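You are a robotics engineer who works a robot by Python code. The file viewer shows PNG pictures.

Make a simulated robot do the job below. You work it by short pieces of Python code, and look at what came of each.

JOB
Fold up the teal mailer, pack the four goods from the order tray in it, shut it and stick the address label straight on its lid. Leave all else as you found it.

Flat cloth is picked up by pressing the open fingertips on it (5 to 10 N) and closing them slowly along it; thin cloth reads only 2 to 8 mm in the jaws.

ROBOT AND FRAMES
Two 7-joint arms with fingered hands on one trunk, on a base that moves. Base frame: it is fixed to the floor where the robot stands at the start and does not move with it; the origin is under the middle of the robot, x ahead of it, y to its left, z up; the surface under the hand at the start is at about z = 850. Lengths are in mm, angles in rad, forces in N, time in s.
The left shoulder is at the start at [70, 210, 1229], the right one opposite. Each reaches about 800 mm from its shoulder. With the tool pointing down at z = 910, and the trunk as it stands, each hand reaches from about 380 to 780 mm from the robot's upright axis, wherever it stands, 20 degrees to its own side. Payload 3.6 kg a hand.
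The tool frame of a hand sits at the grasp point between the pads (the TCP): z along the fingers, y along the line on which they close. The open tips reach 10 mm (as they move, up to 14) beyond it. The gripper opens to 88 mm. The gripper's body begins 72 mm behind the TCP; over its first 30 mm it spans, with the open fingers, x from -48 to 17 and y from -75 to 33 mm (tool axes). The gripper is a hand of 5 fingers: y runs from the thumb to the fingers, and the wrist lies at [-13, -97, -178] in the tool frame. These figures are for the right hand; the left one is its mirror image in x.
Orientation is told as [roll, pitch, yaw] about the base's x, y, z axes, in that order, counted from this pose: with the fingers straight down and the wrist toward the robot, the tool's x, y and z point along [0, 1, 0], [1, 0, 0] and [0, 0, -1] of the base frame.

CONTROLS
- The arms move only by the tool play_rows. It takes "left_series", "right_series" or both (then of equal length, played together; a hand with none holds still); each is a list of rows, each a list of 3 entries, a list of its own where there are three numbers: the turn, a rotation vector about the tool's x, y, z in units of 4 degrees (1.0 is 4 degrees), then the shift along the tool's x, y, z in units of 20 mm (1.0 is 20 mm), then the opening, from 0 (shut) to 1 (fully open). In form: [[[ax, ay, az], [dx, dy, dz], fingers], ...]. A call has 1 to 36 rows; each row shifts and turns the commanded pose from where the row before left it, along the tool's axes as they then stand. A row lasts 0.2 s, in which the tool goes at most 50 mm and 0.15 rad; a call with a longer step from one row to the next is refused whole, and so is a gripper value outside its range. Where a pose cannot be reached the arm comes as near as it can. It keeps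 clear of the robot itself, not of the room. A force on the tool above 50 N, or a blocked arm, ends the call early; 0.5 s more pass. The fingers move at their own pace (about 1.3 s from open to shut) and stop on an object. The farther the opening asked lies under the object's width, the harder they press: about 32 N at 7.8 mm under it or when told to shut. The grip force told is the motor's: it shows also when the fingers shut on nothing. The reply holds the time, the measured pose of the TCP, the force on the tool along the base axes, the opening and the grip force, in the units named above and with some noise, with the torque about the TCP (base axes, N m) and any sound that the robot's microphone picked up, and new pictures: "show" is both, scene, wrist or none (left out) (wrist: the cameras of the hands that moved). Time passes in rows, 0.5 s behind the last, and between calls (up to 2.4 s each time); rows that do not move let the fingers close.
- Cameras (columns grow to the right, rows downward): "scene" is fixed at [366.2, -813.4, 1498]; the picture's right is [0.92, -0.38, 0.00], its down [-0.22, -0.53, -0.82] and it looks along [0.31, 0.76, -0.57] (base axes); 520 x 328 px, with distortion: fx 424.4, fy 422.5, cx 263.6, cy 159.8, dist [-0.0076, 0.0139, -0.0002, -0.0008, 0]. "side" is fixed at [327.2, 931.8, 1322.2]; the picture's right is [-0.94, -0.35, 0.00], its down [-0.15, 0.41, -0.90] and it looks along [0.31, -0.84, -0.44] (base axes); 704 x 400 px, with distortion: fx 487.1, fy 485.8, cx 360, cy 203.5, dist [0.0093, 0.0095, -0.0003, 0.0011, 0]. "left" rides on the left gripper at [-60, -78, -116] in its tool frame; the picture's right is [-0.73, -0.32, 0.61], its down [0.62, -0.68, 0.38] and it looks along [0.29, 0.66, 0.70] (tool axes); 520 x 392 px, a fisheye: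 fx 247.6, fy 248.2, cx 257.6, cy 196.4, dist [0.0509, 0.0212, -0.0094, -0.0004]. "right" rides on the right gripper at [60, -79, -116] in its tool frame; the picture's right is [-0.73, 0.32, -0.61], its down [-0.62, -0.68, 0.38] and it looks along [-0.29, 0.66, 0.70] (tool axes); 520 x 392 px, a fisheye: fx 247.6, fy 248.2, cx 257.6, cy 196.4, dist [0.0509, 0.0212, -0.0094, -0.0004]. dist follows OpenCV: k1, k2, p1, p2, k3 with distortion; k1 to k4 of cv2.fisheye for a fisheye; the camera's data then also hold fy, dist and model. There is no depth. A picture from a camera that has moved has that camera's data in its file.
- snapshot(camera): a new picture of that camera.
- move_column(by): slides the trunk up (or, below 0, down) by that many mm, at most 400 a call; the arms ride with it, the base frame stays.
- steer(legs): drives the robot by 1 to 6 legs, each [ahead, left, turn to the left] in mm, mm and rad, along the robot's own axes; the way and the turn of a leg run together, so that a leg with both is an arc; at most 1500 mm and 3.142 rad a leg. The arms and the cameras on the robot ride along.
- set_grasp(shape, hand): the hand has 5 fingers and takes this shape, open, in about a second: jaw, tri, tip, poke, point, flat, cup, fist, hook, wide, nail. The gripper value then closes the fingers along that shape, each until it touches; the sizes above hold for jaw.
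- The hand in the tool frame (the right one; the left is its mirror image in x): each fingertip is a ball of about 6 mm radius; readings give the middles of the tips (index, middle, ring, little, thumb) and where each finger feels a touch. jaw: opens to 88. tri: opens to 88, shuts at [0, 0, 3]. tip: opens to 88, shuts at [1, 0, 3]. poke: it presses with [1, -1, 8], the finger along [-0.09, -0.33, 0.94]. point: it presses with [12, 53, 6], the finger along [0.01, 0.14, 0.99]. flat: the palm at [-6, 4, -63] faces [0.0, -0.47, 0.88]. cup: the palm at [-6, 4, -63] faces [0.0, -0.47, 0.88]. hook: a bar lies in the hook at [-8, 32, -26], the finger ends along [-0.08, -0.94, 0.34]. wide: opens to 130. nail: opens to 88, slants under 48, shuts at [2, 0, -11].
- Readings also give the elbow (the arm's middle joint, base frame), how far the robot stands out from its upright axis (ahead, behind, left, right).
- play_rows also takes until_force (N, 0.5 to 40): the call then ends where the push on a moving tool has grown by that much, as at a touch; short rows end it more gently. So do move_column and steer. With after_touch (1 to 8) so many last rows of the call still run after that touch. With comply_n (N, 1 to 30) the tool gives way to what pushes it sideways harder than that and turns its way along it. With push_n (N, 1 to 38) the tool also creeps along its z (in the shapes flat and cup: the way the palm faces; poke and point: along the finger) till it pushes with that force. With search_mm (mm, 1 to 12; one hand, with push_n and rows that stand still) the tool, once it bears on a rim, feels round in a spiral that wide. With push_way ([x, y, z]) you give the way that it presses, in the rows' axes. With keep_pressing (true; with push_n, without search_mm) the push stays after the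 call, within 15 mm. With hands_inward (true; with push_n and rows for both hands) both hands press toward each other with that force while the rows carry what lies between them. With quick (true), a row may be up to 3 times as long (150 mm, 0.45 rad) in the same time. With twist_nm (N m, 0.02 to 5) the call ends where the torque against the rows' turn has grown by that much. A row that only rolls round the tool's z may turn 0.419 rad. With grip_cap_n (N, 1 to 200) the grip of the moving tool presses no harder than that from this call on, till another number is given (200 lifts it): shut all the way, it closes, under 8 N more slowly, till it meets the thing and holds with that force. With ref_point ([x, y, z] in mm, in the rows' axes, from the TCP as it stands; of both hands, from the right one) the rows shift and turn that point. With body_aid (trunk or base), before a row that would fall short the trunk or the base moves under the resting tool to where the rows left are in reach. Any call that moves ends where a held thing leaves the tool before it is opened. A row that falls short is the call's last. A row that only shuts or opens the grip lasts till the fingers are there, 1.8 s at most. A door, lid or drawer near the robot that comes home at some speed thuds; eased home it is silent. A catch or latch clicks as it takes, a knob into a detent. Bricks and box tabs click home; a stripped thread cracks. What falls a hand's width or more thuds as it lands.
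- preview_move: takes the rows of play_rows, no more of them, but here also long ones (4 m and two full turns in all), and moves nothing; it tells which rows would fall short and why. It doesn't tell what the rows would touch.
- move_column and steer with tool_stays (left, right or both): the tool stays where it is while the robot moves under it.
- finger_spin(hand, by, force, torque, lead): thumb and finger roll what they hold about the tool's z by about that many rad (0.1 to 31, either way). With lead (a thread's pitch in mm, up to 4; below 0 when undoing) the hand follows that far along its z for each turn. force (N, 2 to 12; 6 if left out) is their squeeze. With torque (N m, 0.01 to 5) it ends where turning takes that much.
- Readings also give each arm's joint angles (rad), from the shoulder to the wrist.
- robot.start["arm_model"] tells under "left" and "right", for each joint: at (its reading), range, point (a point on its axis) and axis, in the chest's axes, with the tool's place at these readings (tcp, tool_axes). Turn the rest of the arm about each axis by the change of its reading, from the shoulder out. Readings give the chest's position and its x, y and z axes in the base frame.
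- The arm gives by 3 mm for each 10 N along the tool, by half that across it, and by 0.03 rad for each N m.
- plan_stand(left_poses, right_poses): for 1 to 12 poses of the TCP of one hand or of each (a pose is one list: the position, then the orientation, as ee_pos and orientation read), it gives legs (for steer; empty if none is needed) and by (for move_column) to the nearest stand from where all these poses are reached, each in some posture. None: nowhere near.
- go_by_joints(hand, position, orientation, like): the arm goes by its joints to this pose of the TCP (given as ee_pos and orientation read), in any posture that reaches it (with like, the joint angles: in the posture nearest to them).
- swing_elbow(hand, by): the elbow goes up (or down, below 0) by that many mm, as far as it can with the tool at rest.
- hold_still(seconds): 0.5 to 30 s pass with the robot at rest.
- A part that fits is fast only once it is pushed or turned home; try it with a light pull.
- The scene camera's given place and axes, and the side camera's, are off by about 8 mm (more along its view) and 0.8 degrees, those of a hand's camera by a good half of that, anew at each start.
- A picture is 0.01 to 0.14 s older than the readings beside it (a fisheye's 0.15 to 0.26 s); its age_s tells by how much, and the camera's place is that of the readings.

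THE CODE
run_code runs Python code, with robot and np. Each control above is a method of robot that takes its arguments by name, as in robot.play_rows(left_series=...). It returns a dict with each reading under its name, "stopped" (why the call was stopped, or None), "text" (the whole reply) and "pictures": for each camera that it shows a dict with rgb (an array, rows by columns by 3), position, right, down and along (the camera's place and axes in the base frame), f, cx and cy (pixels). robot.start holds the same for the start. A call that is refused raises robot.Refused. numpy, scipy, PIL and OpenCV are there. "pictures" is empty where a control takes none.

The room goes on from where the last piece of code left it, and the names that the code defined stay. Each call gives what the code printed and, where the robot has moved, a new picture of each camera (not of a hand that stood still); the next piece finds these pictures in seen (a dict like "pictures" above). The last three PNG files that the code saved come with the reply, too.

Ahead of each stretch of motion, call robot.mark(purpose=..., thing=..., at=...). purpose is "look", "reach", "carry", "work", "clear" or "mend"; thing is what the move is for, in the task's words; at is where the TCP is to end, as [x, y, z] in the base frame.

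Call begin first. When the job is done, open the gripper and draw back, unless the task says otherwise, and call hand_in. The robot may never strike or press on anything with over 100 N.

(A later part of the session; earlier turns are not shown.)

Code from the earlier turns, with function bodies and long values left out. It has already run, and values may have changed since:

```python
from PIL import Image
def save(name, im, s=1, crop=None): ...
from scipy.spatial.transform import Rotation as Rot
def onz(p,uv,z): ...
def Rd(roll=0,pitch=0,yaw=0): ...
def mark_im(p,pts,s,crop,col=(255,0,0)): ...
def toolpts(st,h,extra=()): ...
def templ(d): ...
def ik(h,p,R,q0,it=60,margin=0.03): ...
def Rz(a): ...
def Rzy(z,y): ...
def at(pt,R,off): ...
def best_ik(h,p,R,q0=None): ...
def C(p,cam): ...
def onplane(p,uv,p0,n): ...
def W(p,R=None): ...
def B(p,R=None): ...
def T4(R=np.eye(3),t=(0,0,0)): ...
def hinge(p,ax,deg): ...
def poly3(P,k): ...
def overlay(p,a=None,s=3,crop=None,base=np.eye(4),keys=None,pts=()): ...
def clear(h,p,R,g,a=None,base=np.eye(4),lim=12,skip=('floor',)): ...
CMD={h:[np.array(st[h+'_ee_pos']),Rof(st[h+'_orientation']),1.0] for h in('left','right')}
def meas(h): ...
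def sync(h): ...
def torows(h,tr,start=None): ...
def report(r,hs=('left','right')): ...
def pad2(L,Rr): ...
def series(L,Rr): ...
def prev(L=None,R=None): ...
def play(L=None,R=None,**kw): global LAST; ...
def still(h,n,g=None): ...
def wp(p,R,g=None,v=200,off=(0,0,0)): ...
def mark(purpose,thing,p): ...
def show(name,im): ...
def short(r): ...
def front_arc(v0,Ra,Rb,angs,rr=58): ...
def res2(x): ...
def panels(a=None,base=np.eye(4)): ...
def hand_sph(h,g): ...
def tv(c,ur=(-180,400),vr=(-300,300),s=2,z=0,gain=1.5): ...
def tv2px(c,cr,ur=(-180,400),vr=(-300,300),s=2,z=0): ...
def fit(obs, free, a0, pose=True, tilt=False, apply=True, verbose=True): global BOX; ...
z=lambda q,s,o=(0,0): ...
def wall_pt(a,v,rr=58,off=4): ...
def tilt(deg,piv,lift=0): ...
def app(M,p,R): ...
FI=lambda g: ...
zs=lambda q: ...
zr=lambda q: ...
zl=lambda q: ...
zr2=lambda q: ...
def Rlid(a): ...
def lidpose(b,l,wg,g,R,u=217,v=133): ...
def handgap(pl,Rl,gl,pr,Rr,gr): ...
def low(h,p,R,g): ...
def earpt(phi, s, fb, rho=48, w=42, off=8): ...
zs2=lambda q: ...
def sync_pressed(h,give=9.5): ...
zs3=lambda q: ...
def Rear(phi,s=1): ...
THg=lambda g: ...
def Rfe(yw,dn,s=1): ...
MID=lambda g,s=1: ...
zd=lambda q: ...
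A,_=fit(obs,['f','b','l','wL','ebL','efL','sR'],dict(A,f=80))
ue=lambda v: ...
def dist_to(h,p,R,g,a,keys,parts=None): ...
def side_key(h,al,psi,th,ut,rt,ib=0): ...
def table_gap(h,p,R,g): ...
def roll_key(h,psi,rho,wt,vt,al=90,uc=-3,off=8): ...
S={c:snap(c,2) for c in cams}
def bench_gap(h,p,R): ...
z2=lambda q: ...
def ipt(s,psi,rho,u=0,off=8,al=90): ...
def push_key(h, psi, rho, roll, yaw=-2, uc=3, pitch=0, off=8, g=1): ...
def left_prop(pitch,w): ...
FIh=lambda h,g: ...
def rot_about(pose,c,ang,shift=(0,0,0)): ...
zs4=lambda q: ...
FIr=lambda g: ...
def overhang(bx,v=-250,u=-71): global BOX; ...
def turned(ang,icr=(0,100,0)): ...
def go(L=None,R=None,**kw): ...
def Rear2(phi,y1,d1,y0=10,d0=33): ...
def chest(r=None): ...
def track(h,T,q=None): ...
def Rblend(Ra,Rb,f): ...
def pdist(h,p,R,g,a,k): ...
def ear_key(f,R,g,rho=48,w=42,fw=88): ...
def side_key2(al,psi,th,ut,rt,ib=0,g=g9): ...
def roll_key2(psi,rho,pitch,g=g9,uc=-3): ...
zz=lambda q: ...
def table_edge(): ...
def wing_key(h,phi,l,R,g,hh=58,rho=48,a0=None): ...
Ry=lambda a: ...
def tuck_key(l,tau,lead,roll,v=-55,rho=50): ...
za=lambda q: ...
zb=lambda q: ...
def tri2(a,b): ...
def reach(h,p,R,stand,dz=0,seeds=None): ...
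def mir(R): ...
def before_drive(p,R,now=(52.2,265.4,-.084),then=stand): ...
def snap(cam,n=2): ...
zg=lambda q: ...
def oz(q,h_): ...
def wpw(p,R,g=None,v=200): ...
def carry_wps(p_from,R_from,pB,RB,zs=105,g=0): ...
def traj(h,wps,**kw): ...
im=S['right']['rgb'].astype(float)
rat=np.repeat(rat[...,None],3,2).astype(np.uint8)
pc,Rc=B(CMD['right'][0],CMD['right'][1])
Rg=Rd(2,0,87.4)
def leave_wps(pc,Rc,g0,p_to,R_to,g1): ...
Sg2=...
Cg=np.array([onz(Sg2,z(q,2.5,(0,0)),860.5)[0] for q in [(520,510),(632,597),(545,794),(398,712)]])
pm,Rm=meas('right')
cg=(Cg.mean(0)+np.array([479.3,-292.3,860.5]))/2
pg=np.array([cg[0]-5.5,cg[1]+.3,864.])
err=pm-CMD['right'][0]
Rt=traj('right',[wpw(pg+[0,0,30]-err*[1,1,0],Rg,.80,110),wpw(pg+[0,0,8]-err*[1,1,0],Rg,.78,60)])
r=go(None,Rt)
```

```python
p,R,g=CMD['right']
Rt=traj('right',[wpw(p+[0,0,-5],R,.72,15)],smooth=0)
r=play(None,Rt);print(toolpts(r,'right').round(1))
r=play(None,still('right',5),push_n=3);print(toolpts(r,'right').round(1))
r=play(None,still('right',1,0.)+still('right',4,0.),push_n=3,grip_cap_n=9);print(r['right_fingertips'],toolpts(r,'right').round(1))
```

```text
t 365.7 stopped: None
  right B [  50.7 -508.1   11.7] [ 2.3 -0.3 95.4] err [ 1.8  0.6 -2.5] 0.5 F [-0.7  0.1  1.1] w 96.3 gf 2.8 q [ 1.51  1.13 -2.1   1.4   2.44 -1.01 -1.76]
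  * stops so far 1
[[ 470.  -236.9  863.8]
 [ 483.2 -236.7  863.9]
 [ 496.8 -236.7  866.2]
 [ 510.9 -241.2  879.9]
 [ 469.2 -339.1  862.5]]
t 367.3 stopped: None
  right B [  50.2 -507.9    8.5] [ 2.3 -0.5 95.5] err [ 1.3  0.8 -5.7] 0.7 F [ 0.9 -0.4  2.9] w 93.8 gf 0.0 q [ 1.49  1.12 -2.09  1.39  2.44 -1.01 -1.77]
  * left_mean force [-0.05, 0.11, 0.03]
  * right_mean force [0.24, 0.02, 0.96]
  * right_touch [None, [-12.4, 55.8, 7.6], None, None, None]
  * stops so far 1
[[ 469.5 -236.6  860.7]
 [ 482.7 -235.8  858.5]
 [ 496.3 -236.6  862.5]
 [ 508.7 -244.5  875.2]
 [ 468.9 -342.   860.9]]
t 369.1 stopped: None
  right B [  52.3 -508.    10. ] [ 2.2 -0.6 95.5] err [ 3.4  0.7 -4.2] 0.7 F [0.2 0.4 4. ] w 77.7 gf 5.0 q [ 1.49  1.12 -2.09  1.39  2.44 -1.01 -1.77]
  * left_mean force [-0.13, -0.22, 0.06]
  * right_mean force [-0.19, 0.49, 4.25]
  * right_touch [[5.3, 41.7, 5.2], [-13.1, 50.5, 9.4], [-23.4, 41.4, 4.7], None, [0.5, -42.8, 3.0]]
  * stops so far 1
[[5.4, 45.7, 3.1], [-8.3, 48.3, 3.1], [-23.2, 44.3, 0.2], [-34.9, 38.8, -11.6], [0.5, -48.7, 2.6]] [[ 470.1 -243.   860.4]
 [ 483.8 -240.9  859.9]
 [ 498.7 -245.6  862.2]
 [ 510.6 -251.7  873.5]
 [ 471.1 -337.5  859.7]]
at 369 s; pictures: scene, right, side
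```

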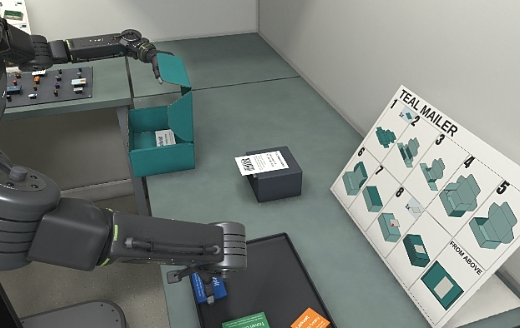

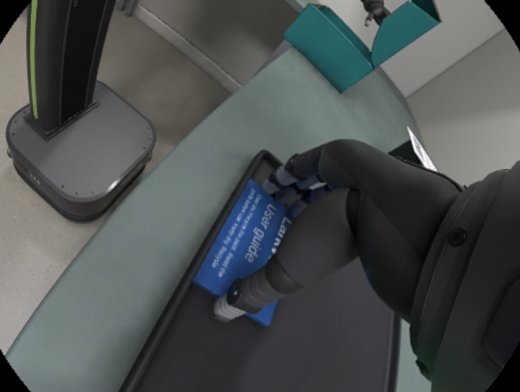

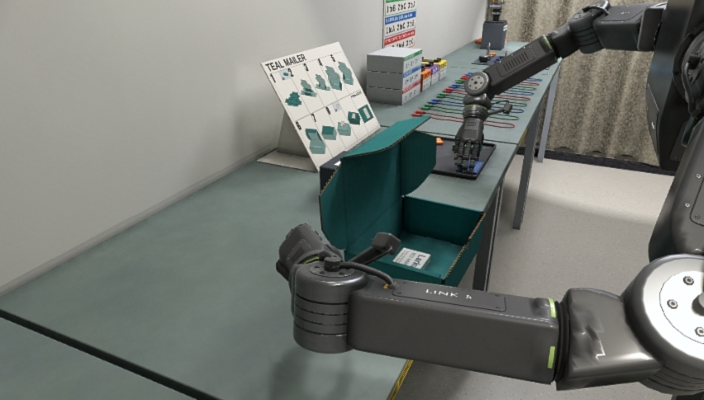

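```python
sync_pressed('right',1)
p,R,g=CMD['right']
Rt=traj('right',[wpw(p+[1,0,12],R,0,35),wpw(p+[3,0,40],R,0,70)])
mark('carry','user guide',W((3,-52,9)))
r=play(None,Rt);print(r['right_fingertips'])
S['right']=C(snap('right',2),'right');save('a.png',S['right']['rgb'],4,(140,130,360,392))
```

```text
t 370.4 stopped: stopped in row 5 (right hand): the held thing left the tool; the commanded pose is now the measured one
  right B [  52.6 -508.2   24.2] [ 2.3 -0.5 95.5] err [ -2.6  -0.7 -24.8] 0.2 F [ 1.1 -0.5  0.8] w 62.4 gf 0.0 q [ 1.51  1.15 -2.05  1.41  2.4  -1.05 -1.72]
  * stops so far 1
  * stopped in row 5 (right hand) the held thing left the tool; the commanded pose is now the measured one
[[4.8, 31.5, 4.4], [-8.7, 38.6, 4.0], [-23.0, 37.0, 0.5], [-35.3, 29.5, -10.9], [-0.5, -36.5, 2.7]]
at 371 s; pictures: scene, right, side, a.png
```

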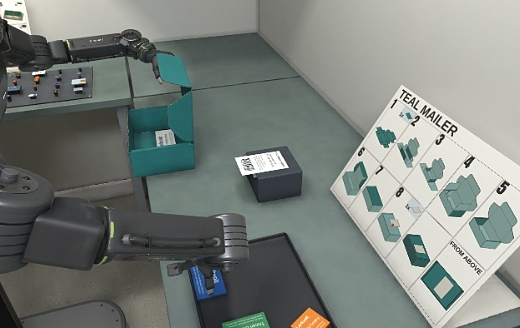

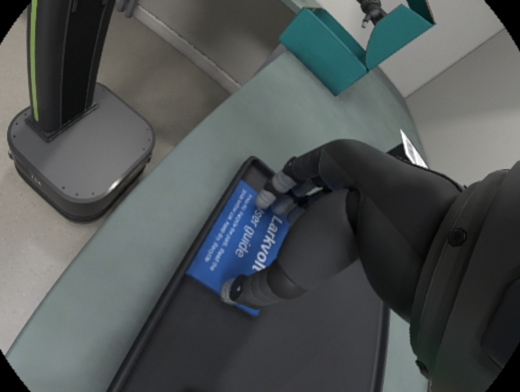

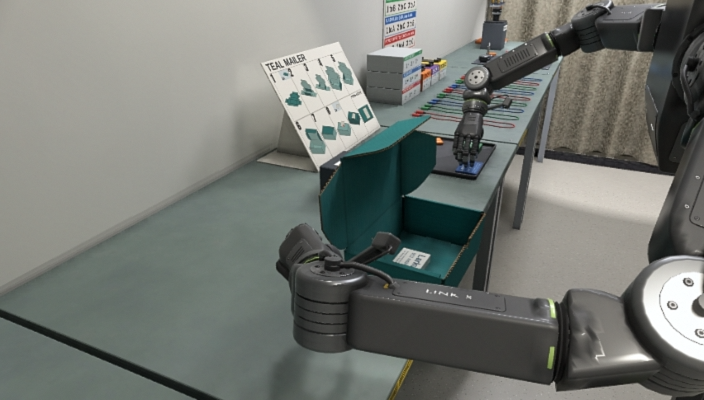

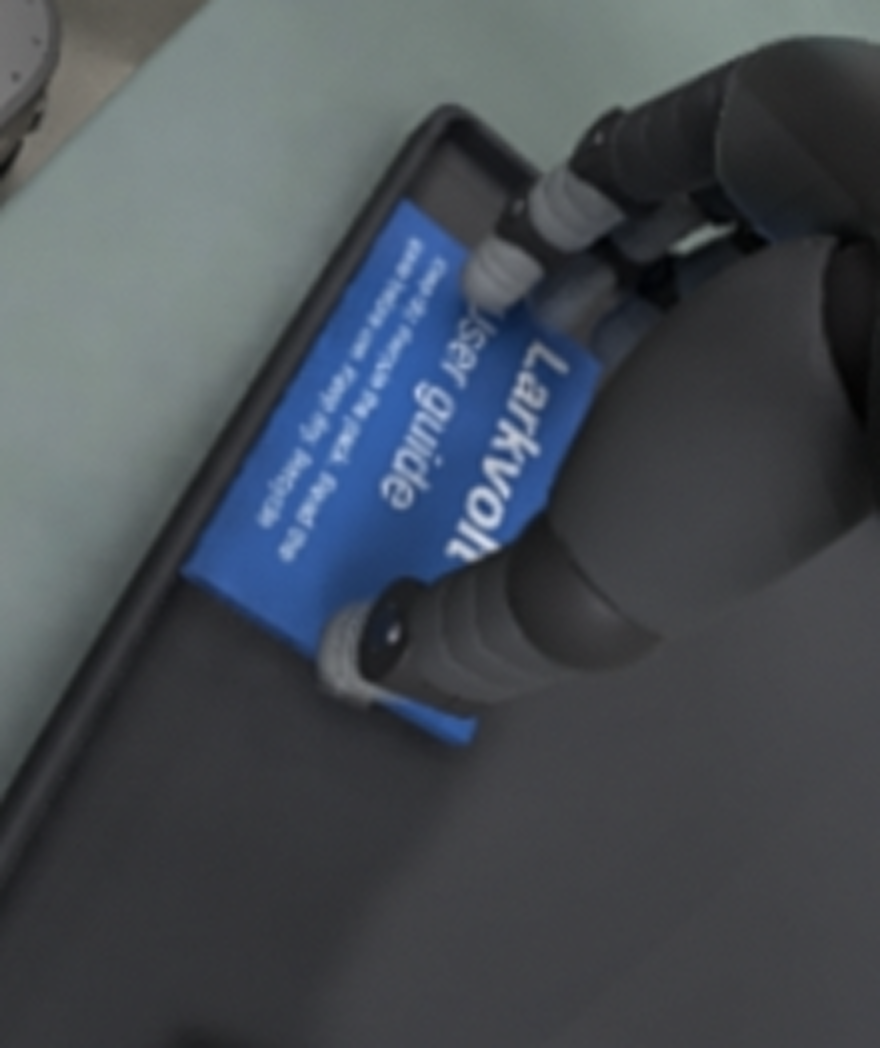

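```python
sync('right')
Sg3=S['right'];Cg=np.array([onz(Sg3,z(q,4,(140,130)),858)[0] for q in [(408,198),(600,368),(472,740),(183,572)]]);print(Cg.round(1),Cg.mean(0))
Rg=Rd(0,0,87.2)@Rot.from_euler('y',0).as_matrix();Rg=Rd(-7,0,87.2)
pg=np.array([477.,-289.3,864.6])
mark('mend','user guide (grip it anew)',pg)
Rt=traj('right',[wpw(CMD['right'][0]*[0,0,1]+pg*[1,1,0],Rg,.74,30),wpw(pg,Rg,.72,25)],smooth=0)
r=play(None,Rt+[Rt[-1]]);print(toolpts(r,'right').round(1),meas('right')[0])
S['right']=C(snap('right',2),'right');save('a.png',S['right']['rgb'],4,(140,130,360,392))
```

```text
[[ 455.3 -234.2  858. ]
 [ 508.2 -239.6  858. ]
 [ 504.2 -321.3  858. ]
 [ 449.6 -319.9  858. ]] [ 479.37 -278.77  858.  ]
t 373.1 stopped: None
  right B [  56.1 -506.7   11.8] [-6.9 -0.1 95.2] err [0.5 1.3 0. ] 0.2 F [0.1 0.  2.2] w 93.5 gf 0.1 q [ 1.46  1.22 -2.01  1.51  2.36 -0.88 -1.8 ]
  * right_touch [None, [-8.4, 53.6, 7.7], None, None, None]
  * stops so far 1
[[ 475.2 -235.   863.2]
 [ 488.7 -234.8  863.6]
 [ 503.7 -236.2  868.2]
 [ 513.1 -238.8  887.1]
 [ 475.  -341.3  864.7]] [ 477.7 -288.1  864.6]
at 373 s; pictures: scene, right, side, a.png
```

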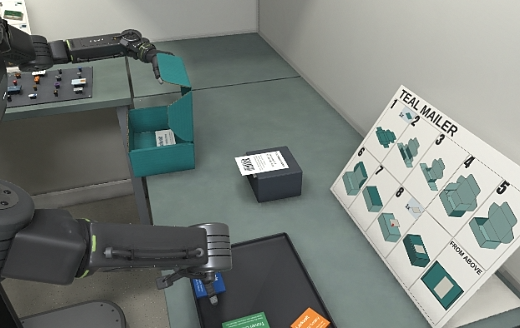

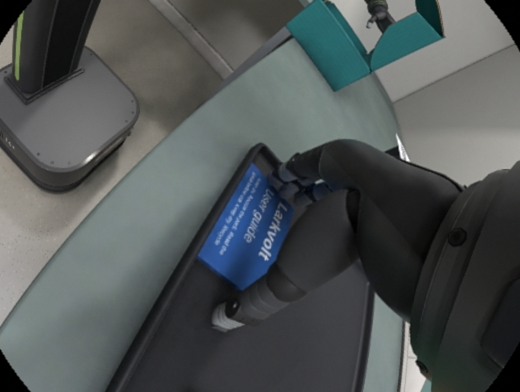

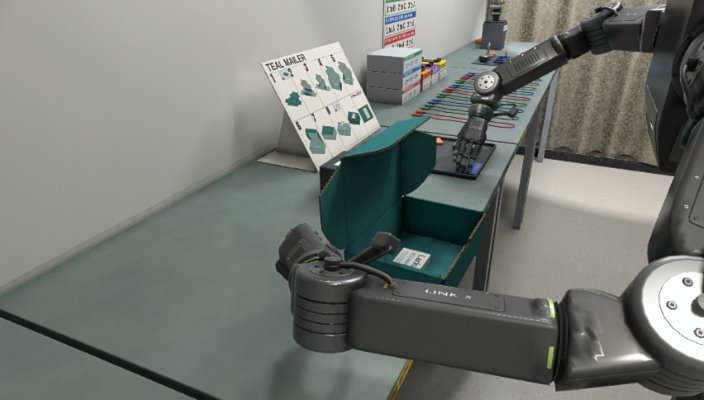

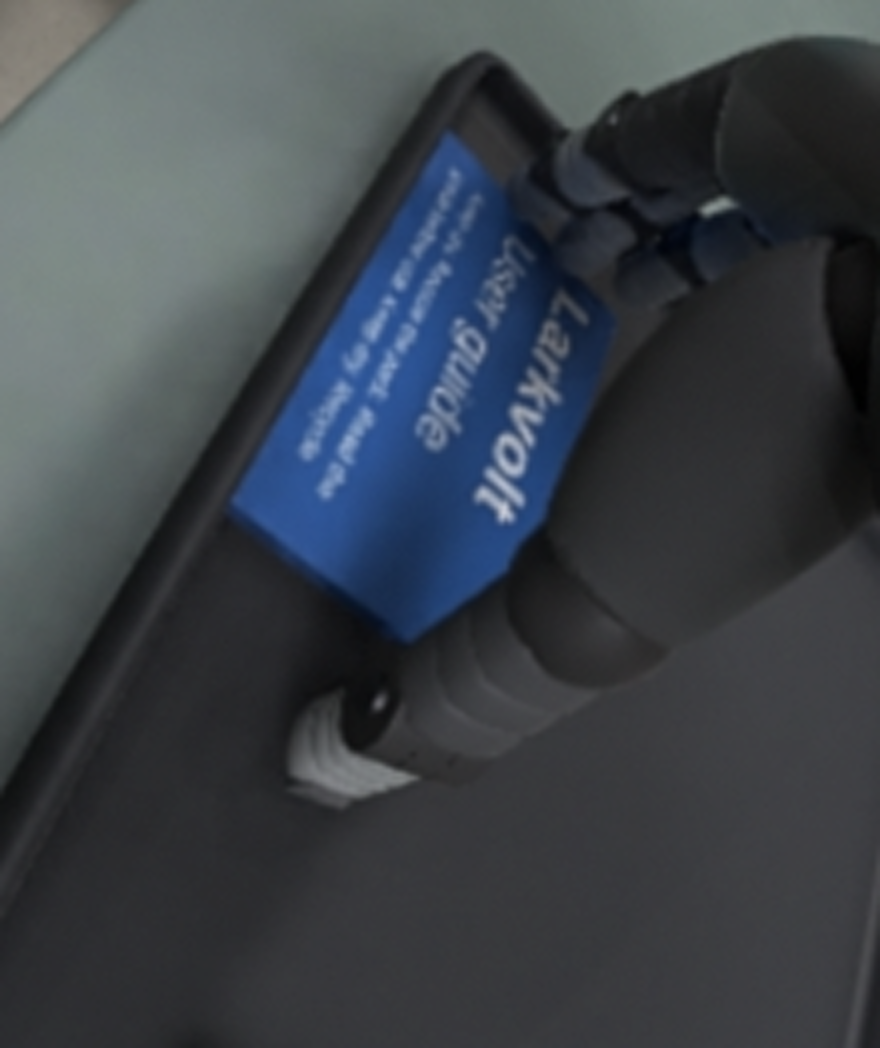

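```python
Cg=np.array([onz(S['right'],z(q,4,(140,130)),857.8)[0] for q in [(447,132),(615,325),(230,500),(405,638)]]);print(Cg.round(1))
yl=np.interp(482,Cg[:2,0],Cg[:2,1]);yr=np.interp(475,Cg[2:,0],Cg[2:,1]);print(yl,yr)
yc=(yl+yr)/2-.8;print(yc)
p,R,g=CMD['right'];dy=yc-meas('right')[0][1]
Rt=traj('right',[wpw(p+[0,dy*.25,3.5],R,.72,20),wpw(p+[0,dy,3.5],R,.685,20),wpw(p+[0,dy,-.6],R,.685,15)],smooth=0)
r=play(None,Rt+[Rt[-1]]);print(toolpts(r,'right').round(1),meas('right')[0])
S['right']=C(snap('right',2),'right');save('a.png',S['right']['rgb'],4,(140,130,360,392))
```

```text
[[ 456.7 -229.8  857.8]
 [ 510.1 -234.7  857.8]
 [ 451.5 -313.8  857.8]
 [ 486.4 -316.2  857.8]]
-232.14384875911594 -315.39934036809103
-274.57159456360347
t 374.8 stopped: None
  right B [  54.9 -493.7   12.4] [-6.8  0.  95.1] err [1.1 0.8 1.2] 0.3 F [-0.1 -0.4  0.3] w 89.6 gf 0.0 q [ 1.46  1.21 -2.01  1.55  2.33 -0.84 -1.76]
  * stops so far 1
[[ 475.7 -224.6  862.8]
 [ 489.9 -224.7  863.3]
 [ 504.  -224.9  868.2]
 [ 513.7 -227.4  886.4]
 [ 475.4 -326.6  864.1]] [ 478.2 -275.1  865.2]
at 375 s; pictures: scene, right, side, a.png
```

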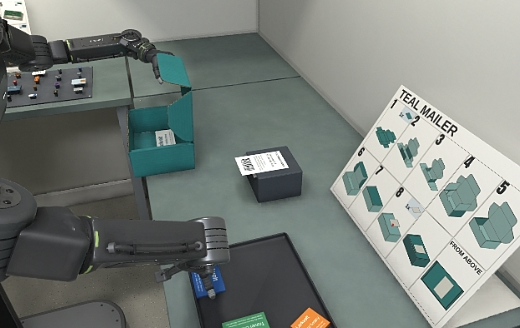

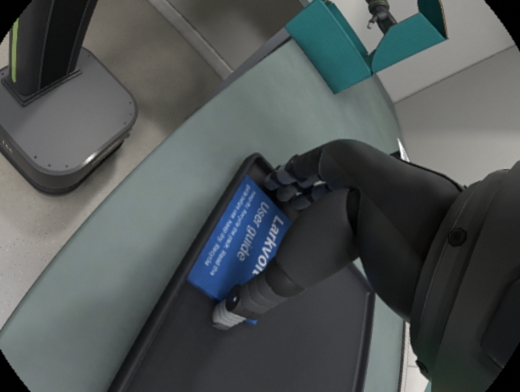

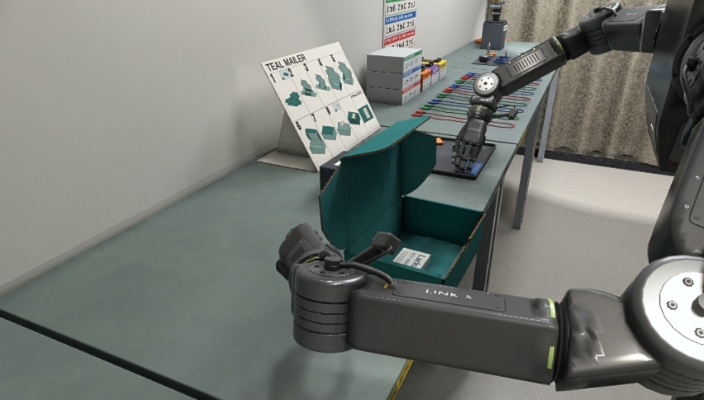

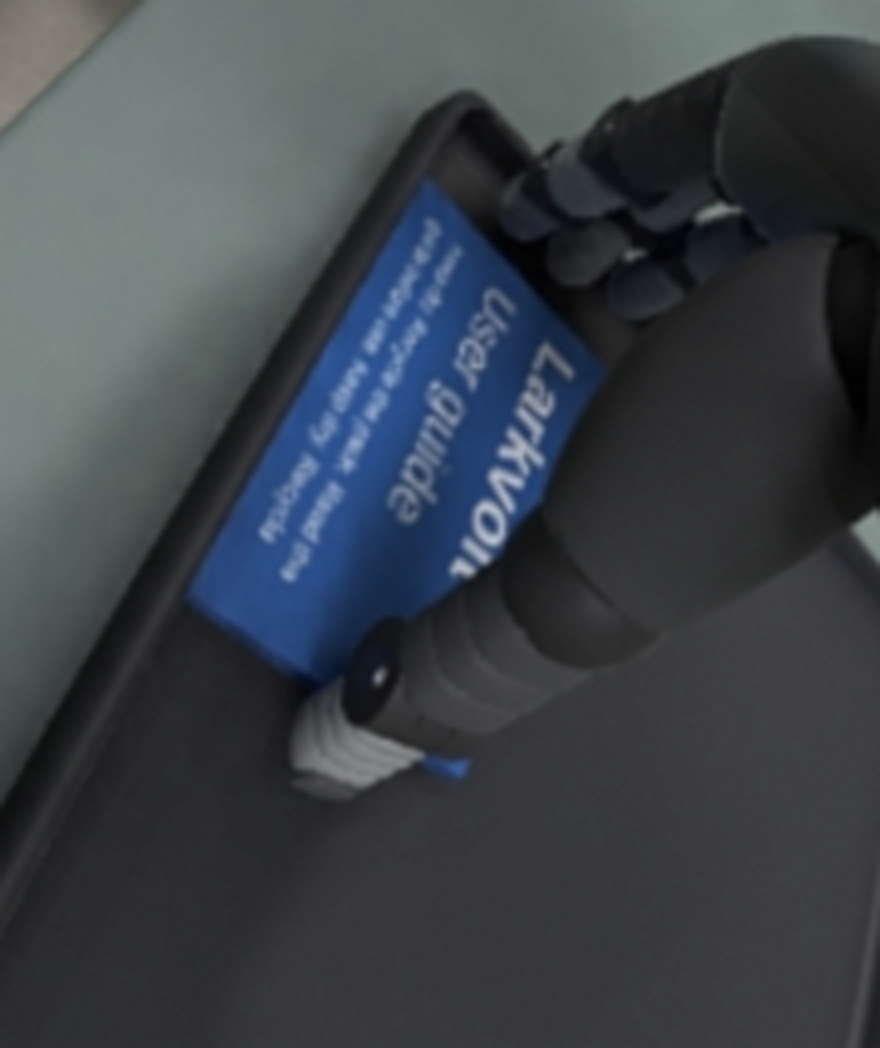

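```python
p,R,g=CMD['right'];R=Rd(-7,-.7,87.2)
r=play(None,[[p+[0,.3,-1.5],R,g]]+[[p+[0,.3,-1.5],R,g]]*4,push_n=5);print(toolpts(r,'right').round(1),meas('right')[0])
r=play(None,still('right',1,0.)+still('right',7,0.),push_n=6,grip_cap_n=10);print(r['right_fingertips'],toolpts(r,'right').round(1))
S['right']=C(snap('right',2),'right');save('a.png',S['right']['rgb'],4,(140,130,360,392))
```

```text
t 376.3 stopped: None
  right B [  53.8 -493.     8.1] [-7.  -1.  95.1] err [ 0.   1.2 -1.6] 0.3 F [ 0.2 -1.2  5.5] w 89.3 gf 0.0 q [ 1.44  1.21 -2.    1.53  2.36 -0.85 -1.79]
  * left_mean force [-0.12, -0.04, 0.05]
  * right_mean force [-0.59, -1.35, 5.13]
  * right_touch [None, [-6.7, 52.8, 9.1], None, None, [1.0, -52.2, 5.2]]
  * stops so far 1
[[ 474.8 -223.8  859.3]
 [ 488.6 -225.   859.5]
 [ 503.  -224.1  864.8]
 [ 512.7 -227.   883. ]
 [ 474.4 -325.8  859. ]] [ 477.2 -274.3  860.9]
t 378.5 stopped: None
  right B [  54.1 -492.7    8.6] [-7.  -0.7 95.1] err [ 0.4  1.5 -1.1] 0.1 F [ 0.6 -0.   7.2] w 80.7 gf 5.1 q [ 1.44  1.21 -2.    1.53  2.35 -0.85 -1.78]
  * left_mean force [-0.06, 0.14, 0.04]
  * right_mean force [0.0, 0.93, 6.23]
  * right_touch [[5.6, 41.9, 4.3], [-9.5, 40.9, 4.8], [-19.3, 39.7, 5.7], None, [-0.1, -43.6, 2.9]]
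  * stops so far 1
[[5.4, 45.3, 4.0], [-8.5, 44.3, 2.9], [-22.5, 38.0, 0.3], [-36.4, 39.8, -11.8], [0.2, -48.1, 2.0]] [[ 474.9 -228.5  857.3]
 [ 488.5 -230.2  860.1]
 [ 501.8 -237.1  864.3]
 [ 514.1 -236.1  878. ]
 [ 475.3 -322.   858.8]]
at 378 s; pictures: scene, right, side, a.png
```

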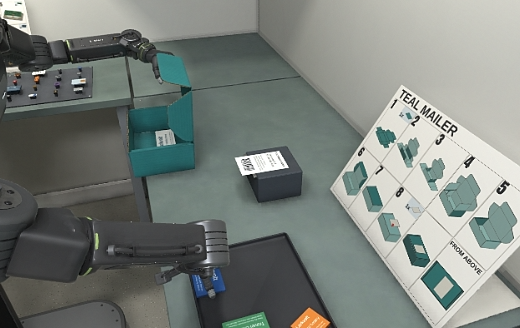

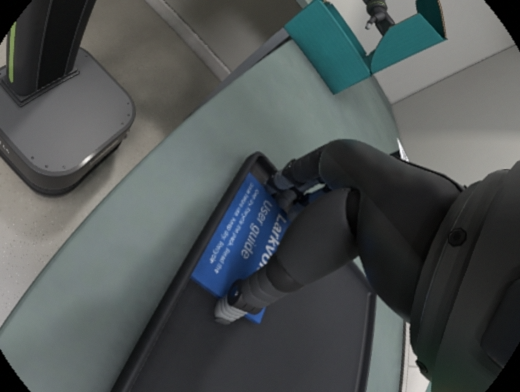

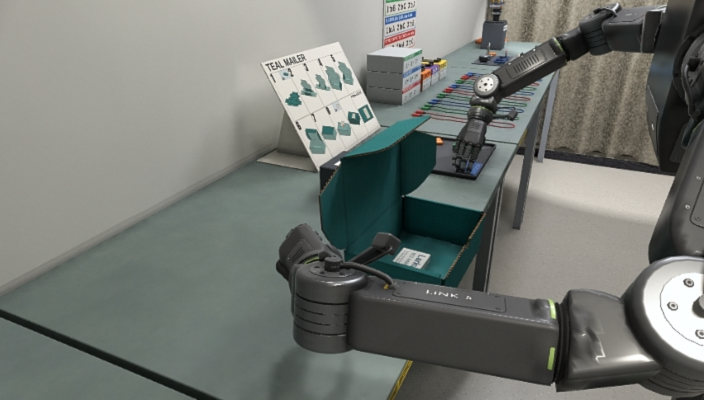

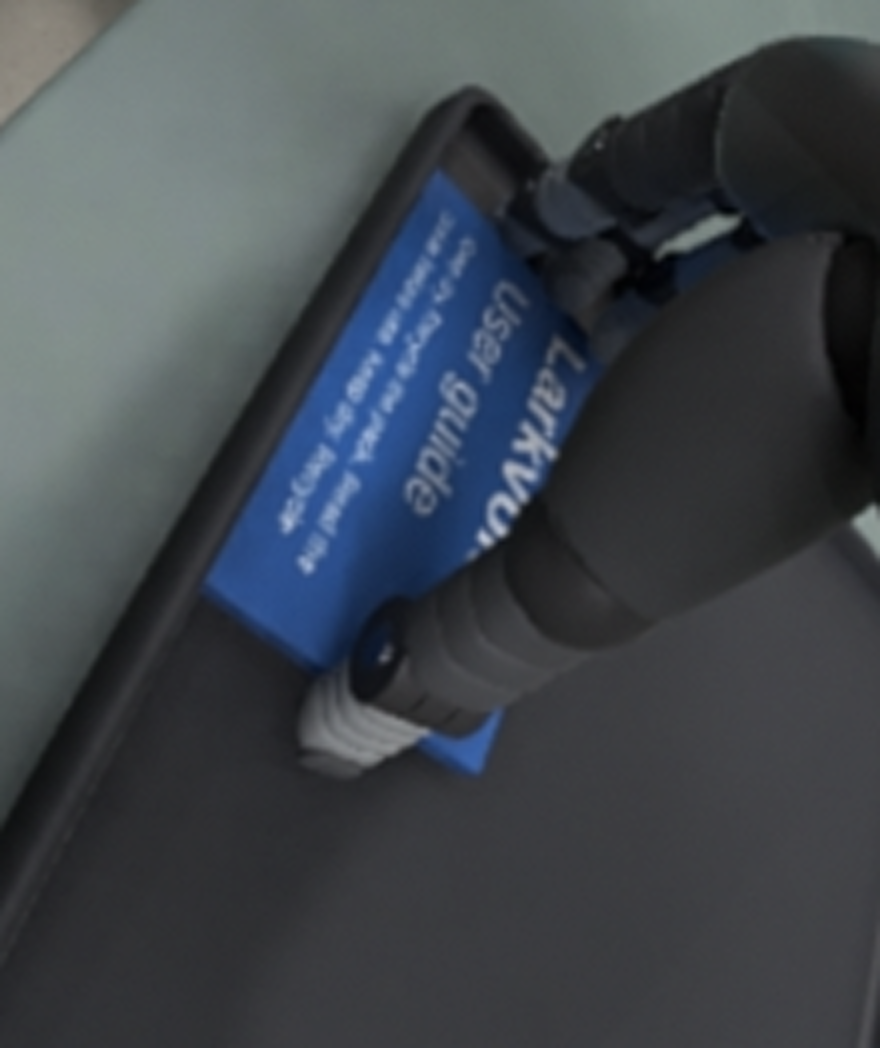

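```python
sync_pressed('right',1.5)
p,R,g=CMD['right']
Rt=traj('right',[wpw(p+[1,0,10],R,0,20),wpw(p+[3,0,32],R,0,45)])
mark('carry','user guide',W((3,-52,9)))
r=play(None,Rt);print(r['right_fingertips'])
S['right']=C(snap('right',2),'right');save('a.png',S['right']['rgb'],4,(140,130,360,392))
```

```text
t 380.0 stopped: stopped in row 6 (right hand): the held thing left the tool; the commanded pose is now the measured one
  right B [  55.7 -493.7   20.6] [-7.  -0.7 95.1] err [ -1.6  -1.4 -18.5] 0.0 F [-0.1 -0.6 -0.4] w 70.1 gf 10.1 q [ 1.46  1.23 -1.98  1.55  2.33 -0.87 -1.75]
  * stops so far 1
  * stopped in row 6 (right hand) the held thing left the tool; the commanded pose is now the measured one
[[4.9, 35.6, 4.0], [-10.2, 34.1, 3.4], [-23.7, 36.0, 0.0], [-35.9, 36.5, -11.4], [-0.2, -33.0, 4.7]]
at 380 s; pictures: scene, right, side, a.png
```

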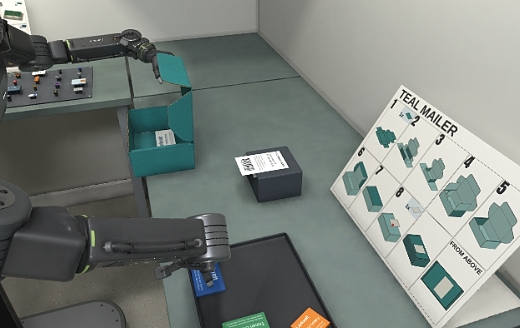

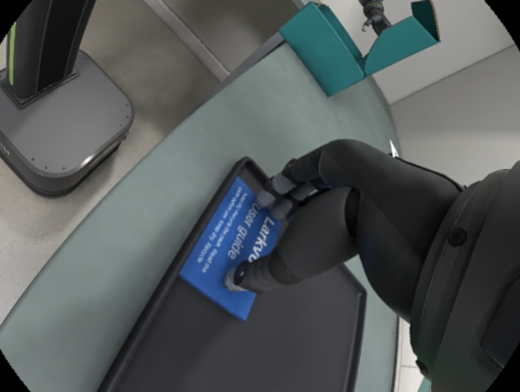

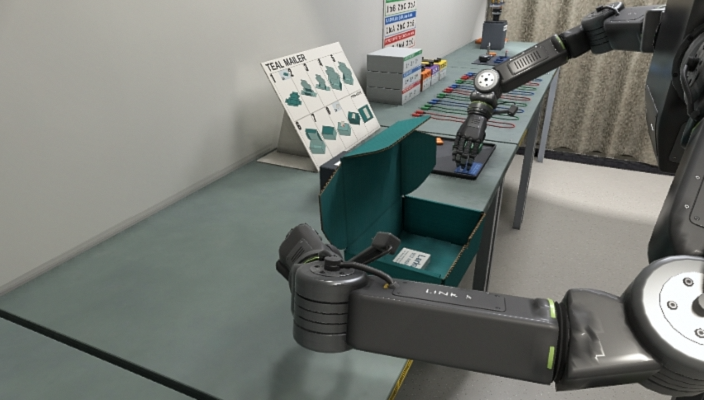

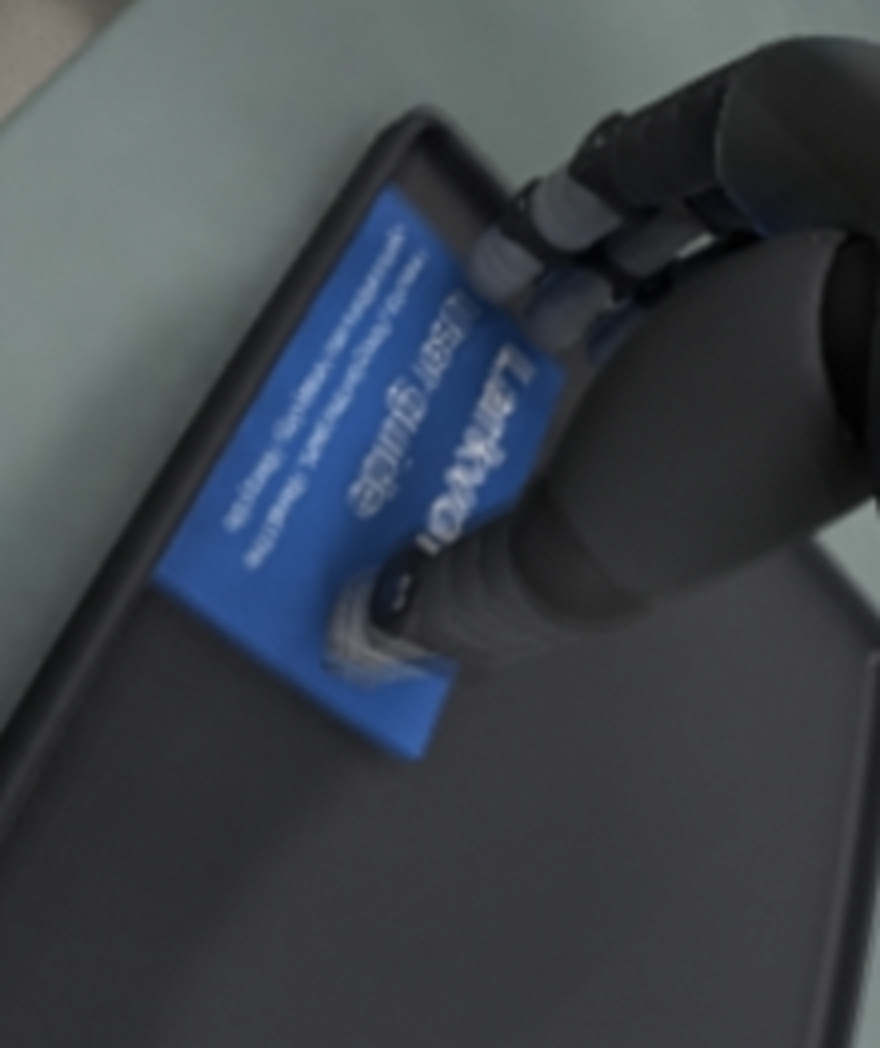

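```python
sync('right')
p,R,g=CMD['right'];Rg=Rd(-2,-.5,87)
Rt=traj('right',[wpw([488,p[1],p[2]+2],Rg,.69,30)],smooth=0)
mark('mend','user guide (grip it anew)',(491,-274,862))
r=play(None,Rt+[Rt[-1]]);print(r['right_fingertips'])
S['right']=C(snap('right',3),'right');save('a.png',S['right']['rgb'],4,(140,130,360,392))
```

```text
t 382.1 stopped: None
  right B [  64.7 -491.9   23.9] [-1.9 -0.6 94.6] err [0.1 0.6 1.3] 0.2 F [-0.5  0.7 -0.1] w 83.2 gf 0.1 q [ 1.46  1.16 -1.97  1.46  2.35 -0.96 -1.7 ]
  * stops so far 1
[[4.5, 48.9, 1.5], [-10.0, 48.4, 2.4], [-22.6, 50.8, 0.1], [-35.3, 48.2, -15.8], [0.4, -50.1, 0.7]]
at 382 s; pictures: scene, right, side, a.png
```

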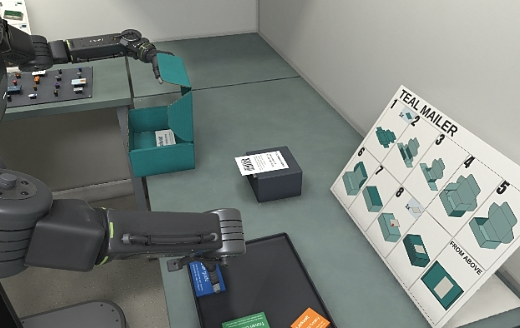

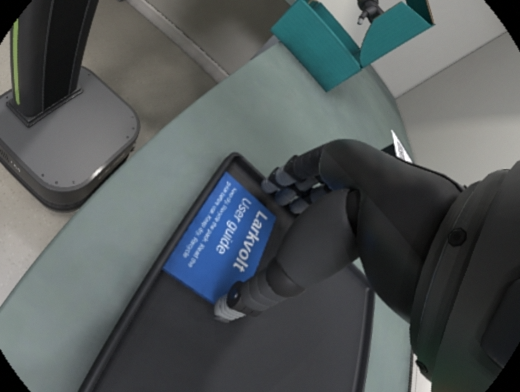

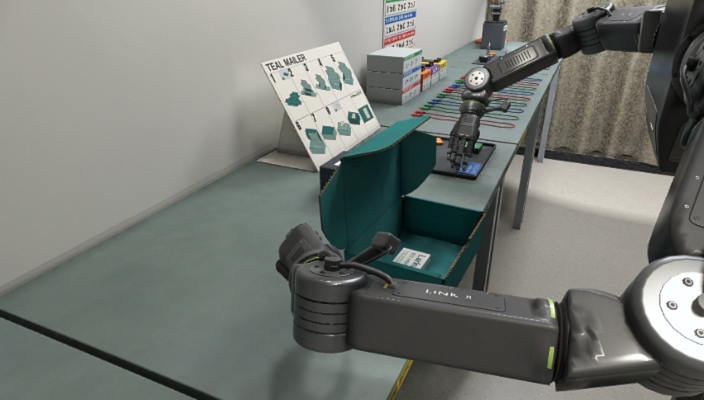

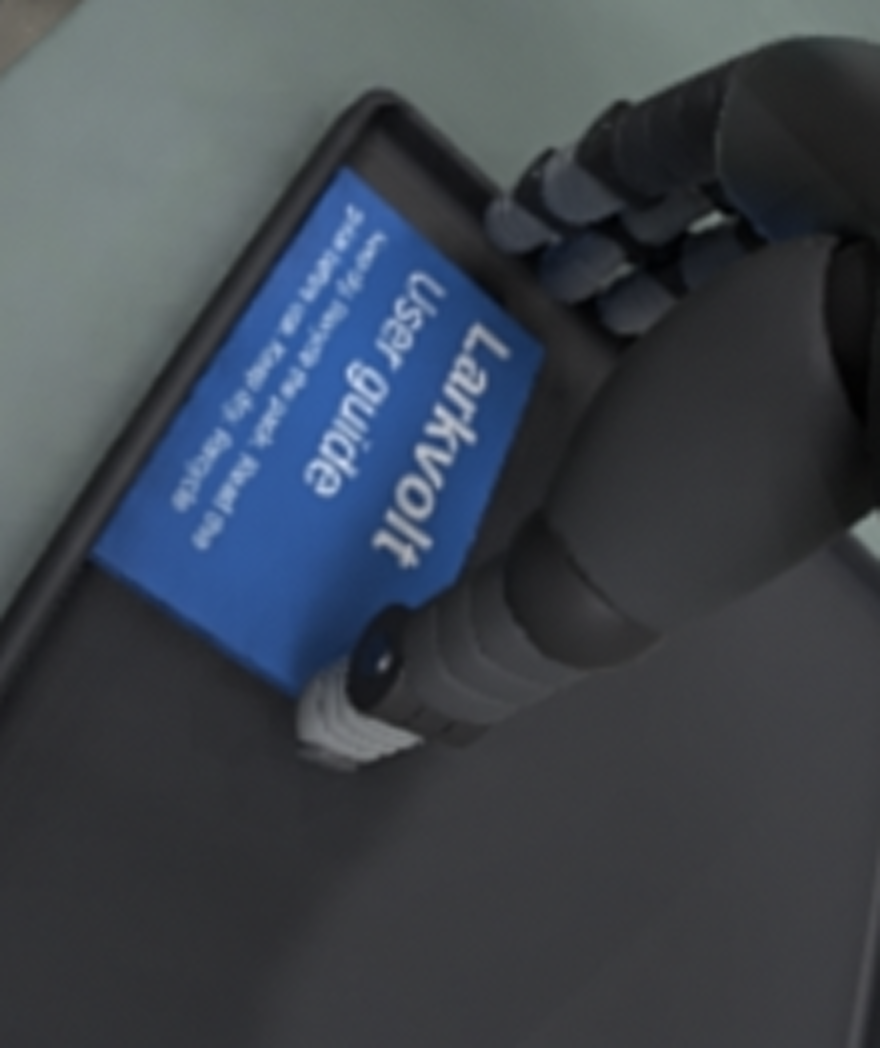

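```python
Cg=np.array([onz(S['right'],z(q,4,(140,130)),857.8)[0] for q in [(345,168),(545,348),(92,549),(295,686)]]);print(Cg.round(1))
yl=np.interp(492,Cg[:2,0],Cg[:2,1]);yr=Cg[2,1]+(489-Cg[2,0])*(Cg[3,1]-Cg[2,1])/(Cg[3,0]-Cg[2,0]);print(yl,yr,(yl+yr)/2,meas('right')[0],CMD['right'][0])
```

```text
[[ 456.8 -227.7  857.8]
 [ 511.1 -231.   857.8]
 [ 450.4 -312.4  857.8]
 [ 486.6 -314.7  857.8]]
-229.82407872207193 -314.85447008732865 -272.3392744047003 [ 488.2 -274.6  876.7] [ 488.  -275.2  875.4]
at 382 s; pictures: none, as the robot has not moved
```

```python
err=meas('right')[0]-CMD['right'][0]
pt=np.array([491.,-275.6,863.8])-err
Rt=traj('right',[wpw(pt+[0,0,5],Rg,.70,25),wpw(pt,Rg,.70,15),wpw(pt+[0,-3,0],Rg,.70,15)],smooth=0)
r=play(None,Rt);print(toolpts(r,'right').round(1),meas('right')[0])
r=play(None,still('right',1,0.)+still('right',3,0.),grip_cap_n=3);print(r['right_fingertips'],toolpts(r,'right').round(1))
r=play(None,still('right',5,0.),push_n=6);print(r['right_fingertips'],toolpts(r,'right').round(1))
S['right']=C(snap('right',2),'right');save('a.png',S['right']['rgb'],4,(140,130,360,392))
```

```text
t 383.6 stopped: None
  right B [  68.2 -495.9   11.4] [-2.2 -0.6 94.5] err [0.3 0.1 1.7] 0.3 F [ 0.3 -0.6  0.1] w 88.6 gf 0.1 q [ 1.42  1.13 -1.96  1.41  2.37 -0.96 -1.74]
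  * stops so far 1
[[ 489.  -228.2  862.5]
 [ 504.5 -228.9  862.6]
 [ 516.5 -228.9  865.3]
 [ 530.4 -232.4  882.4]
 [ 487.9 -331.2  863.1]] [ 491.1 -279.1  864.2]
t 384.9 stopped: None
  right B [  68.1 -495.9   11.8] [-2.2 -0.6 94.5] err [0.2 0.1 2.1] 0.3 F [0.2 0.  1. ] w 77.4 gf 3.3 q [ 1.42  1.13 -1.96  1.41  2.37 -0.96 -1.74]
  * left_mean force [0.07, 0.04, 0.07]
  * right_mean force [0.0, -0.1, 0.36]
  * right_touch [[5.5, 42.6, 5.6], [-9.0, 43.2, 5.3], None, None, [0.0, -41.8, 4.0]]
  * stops so far 1
[[4.4, 47.1, 2.4], [-9.1, 47.0, 3.3], [-22.5, 41.1, 0.1], [-36.0, 40.1, -12.0], [0.0, -45.7, 1.4]] [[ 489.4 -231.8  862.5]
 [ 502.9 -232.7  862.1]
 [ 515.8 -239.4  865.8]
 [ 528.7 -241.2  878.4]
 [ 488.5 -324.7  862.7]]
t 386.0 stopped: None
  right B [  66.7 -495.5   10.3] [-2.1 -0.8 94.6] err [-1.2  0.5  0.6] 0.4 F [-0.7 -0.9  4.5] w 77.2 gf 3.1 q [ 1.41  1.13 -1.96  1.4   2.38 -0.96 -1.75]
  * left_mean force [-0.21, -0.03, -0.15]
  * right_mean force [-0.29, 0.24, 3.49]
  * right_touch [[5.6, 43.3, 4.4], [-7.9, 45.6, 6.8], None, None, [-0.3, -42.8, 3.5]]
  * stops so far 1
[[4.4, 47.1, 2.4], [-10.0, 46.6, 2.6], [-22.5, 41.1, 0.1], [-36.0, 40.1, -12.0], [-0.8, -47.2, 2.4]] [[ 488.  -231.2  861.2]
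 [ 502.4 -232.5  861.5]
 [ 514.4 -238.7  864.4]
 [ 527.4 -240.6  877. ]
 [ 488.  -325.6  860.1]]
at 386 s; pictures: scene, right, side, a.png
```

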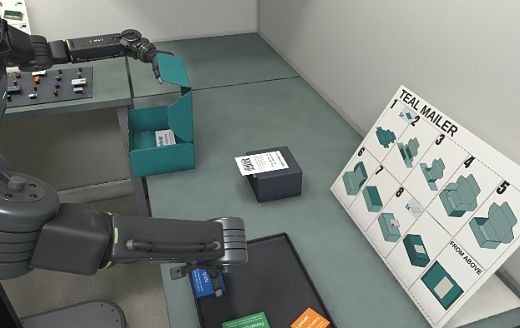

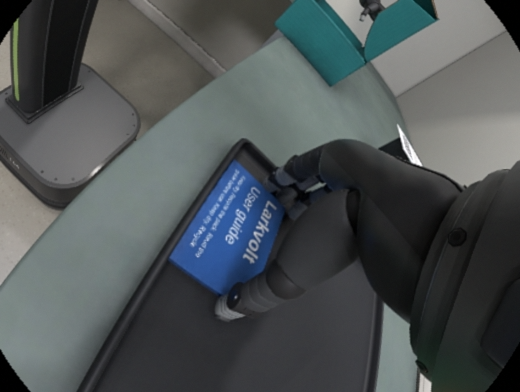

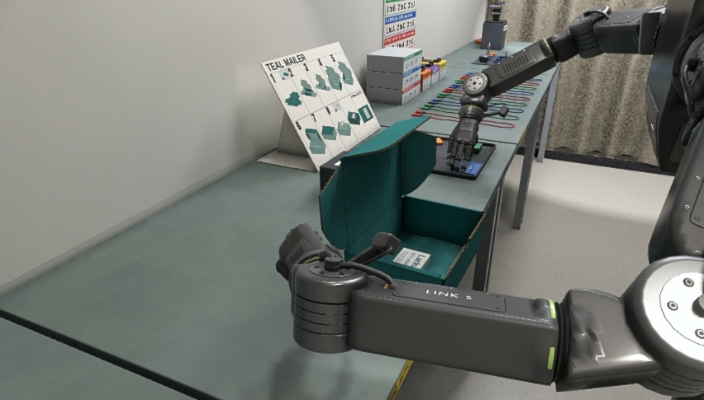

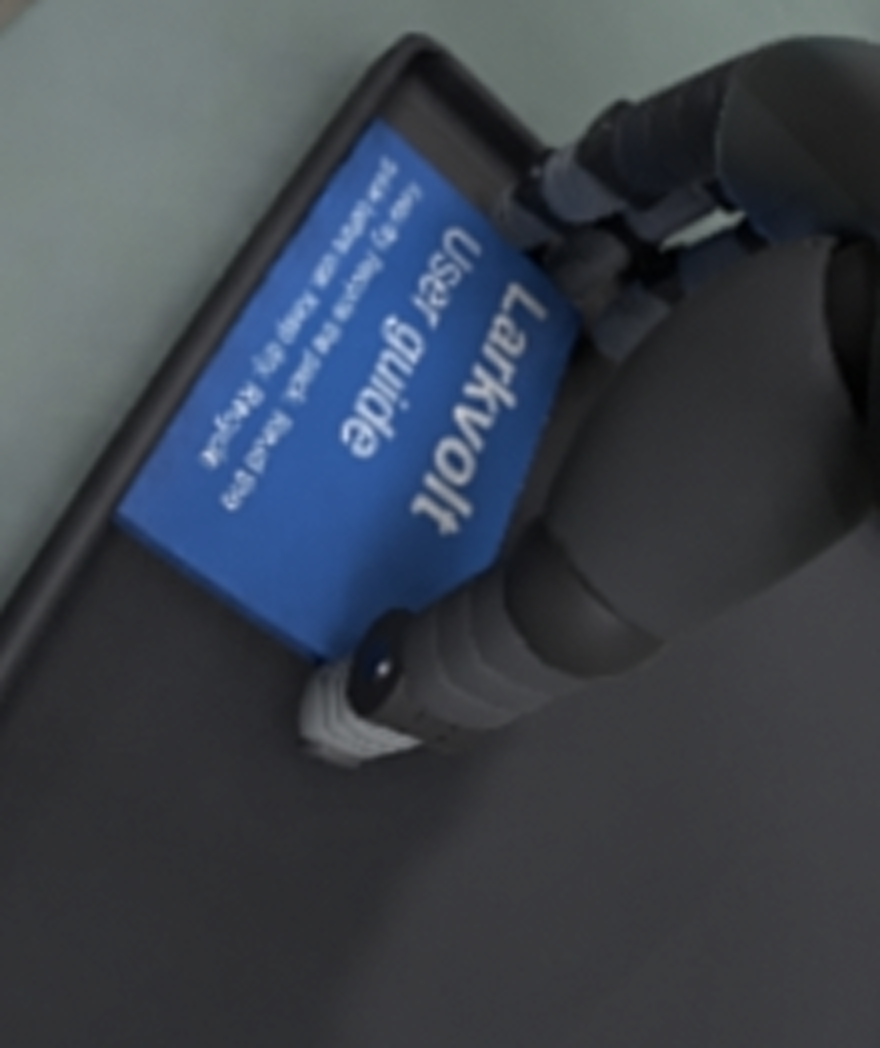

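```python
import inspect
pr=snap('right',3); ps=snap('scene',3); pd_=snap('side',3)
save('a.png',pr['rgb'],2); save('b.png',ps['rgb'],2); save('c.png',pd_['rgb'],1.5)
```

```text
at 386 s; pictures: a.png, b.png, c.png
```

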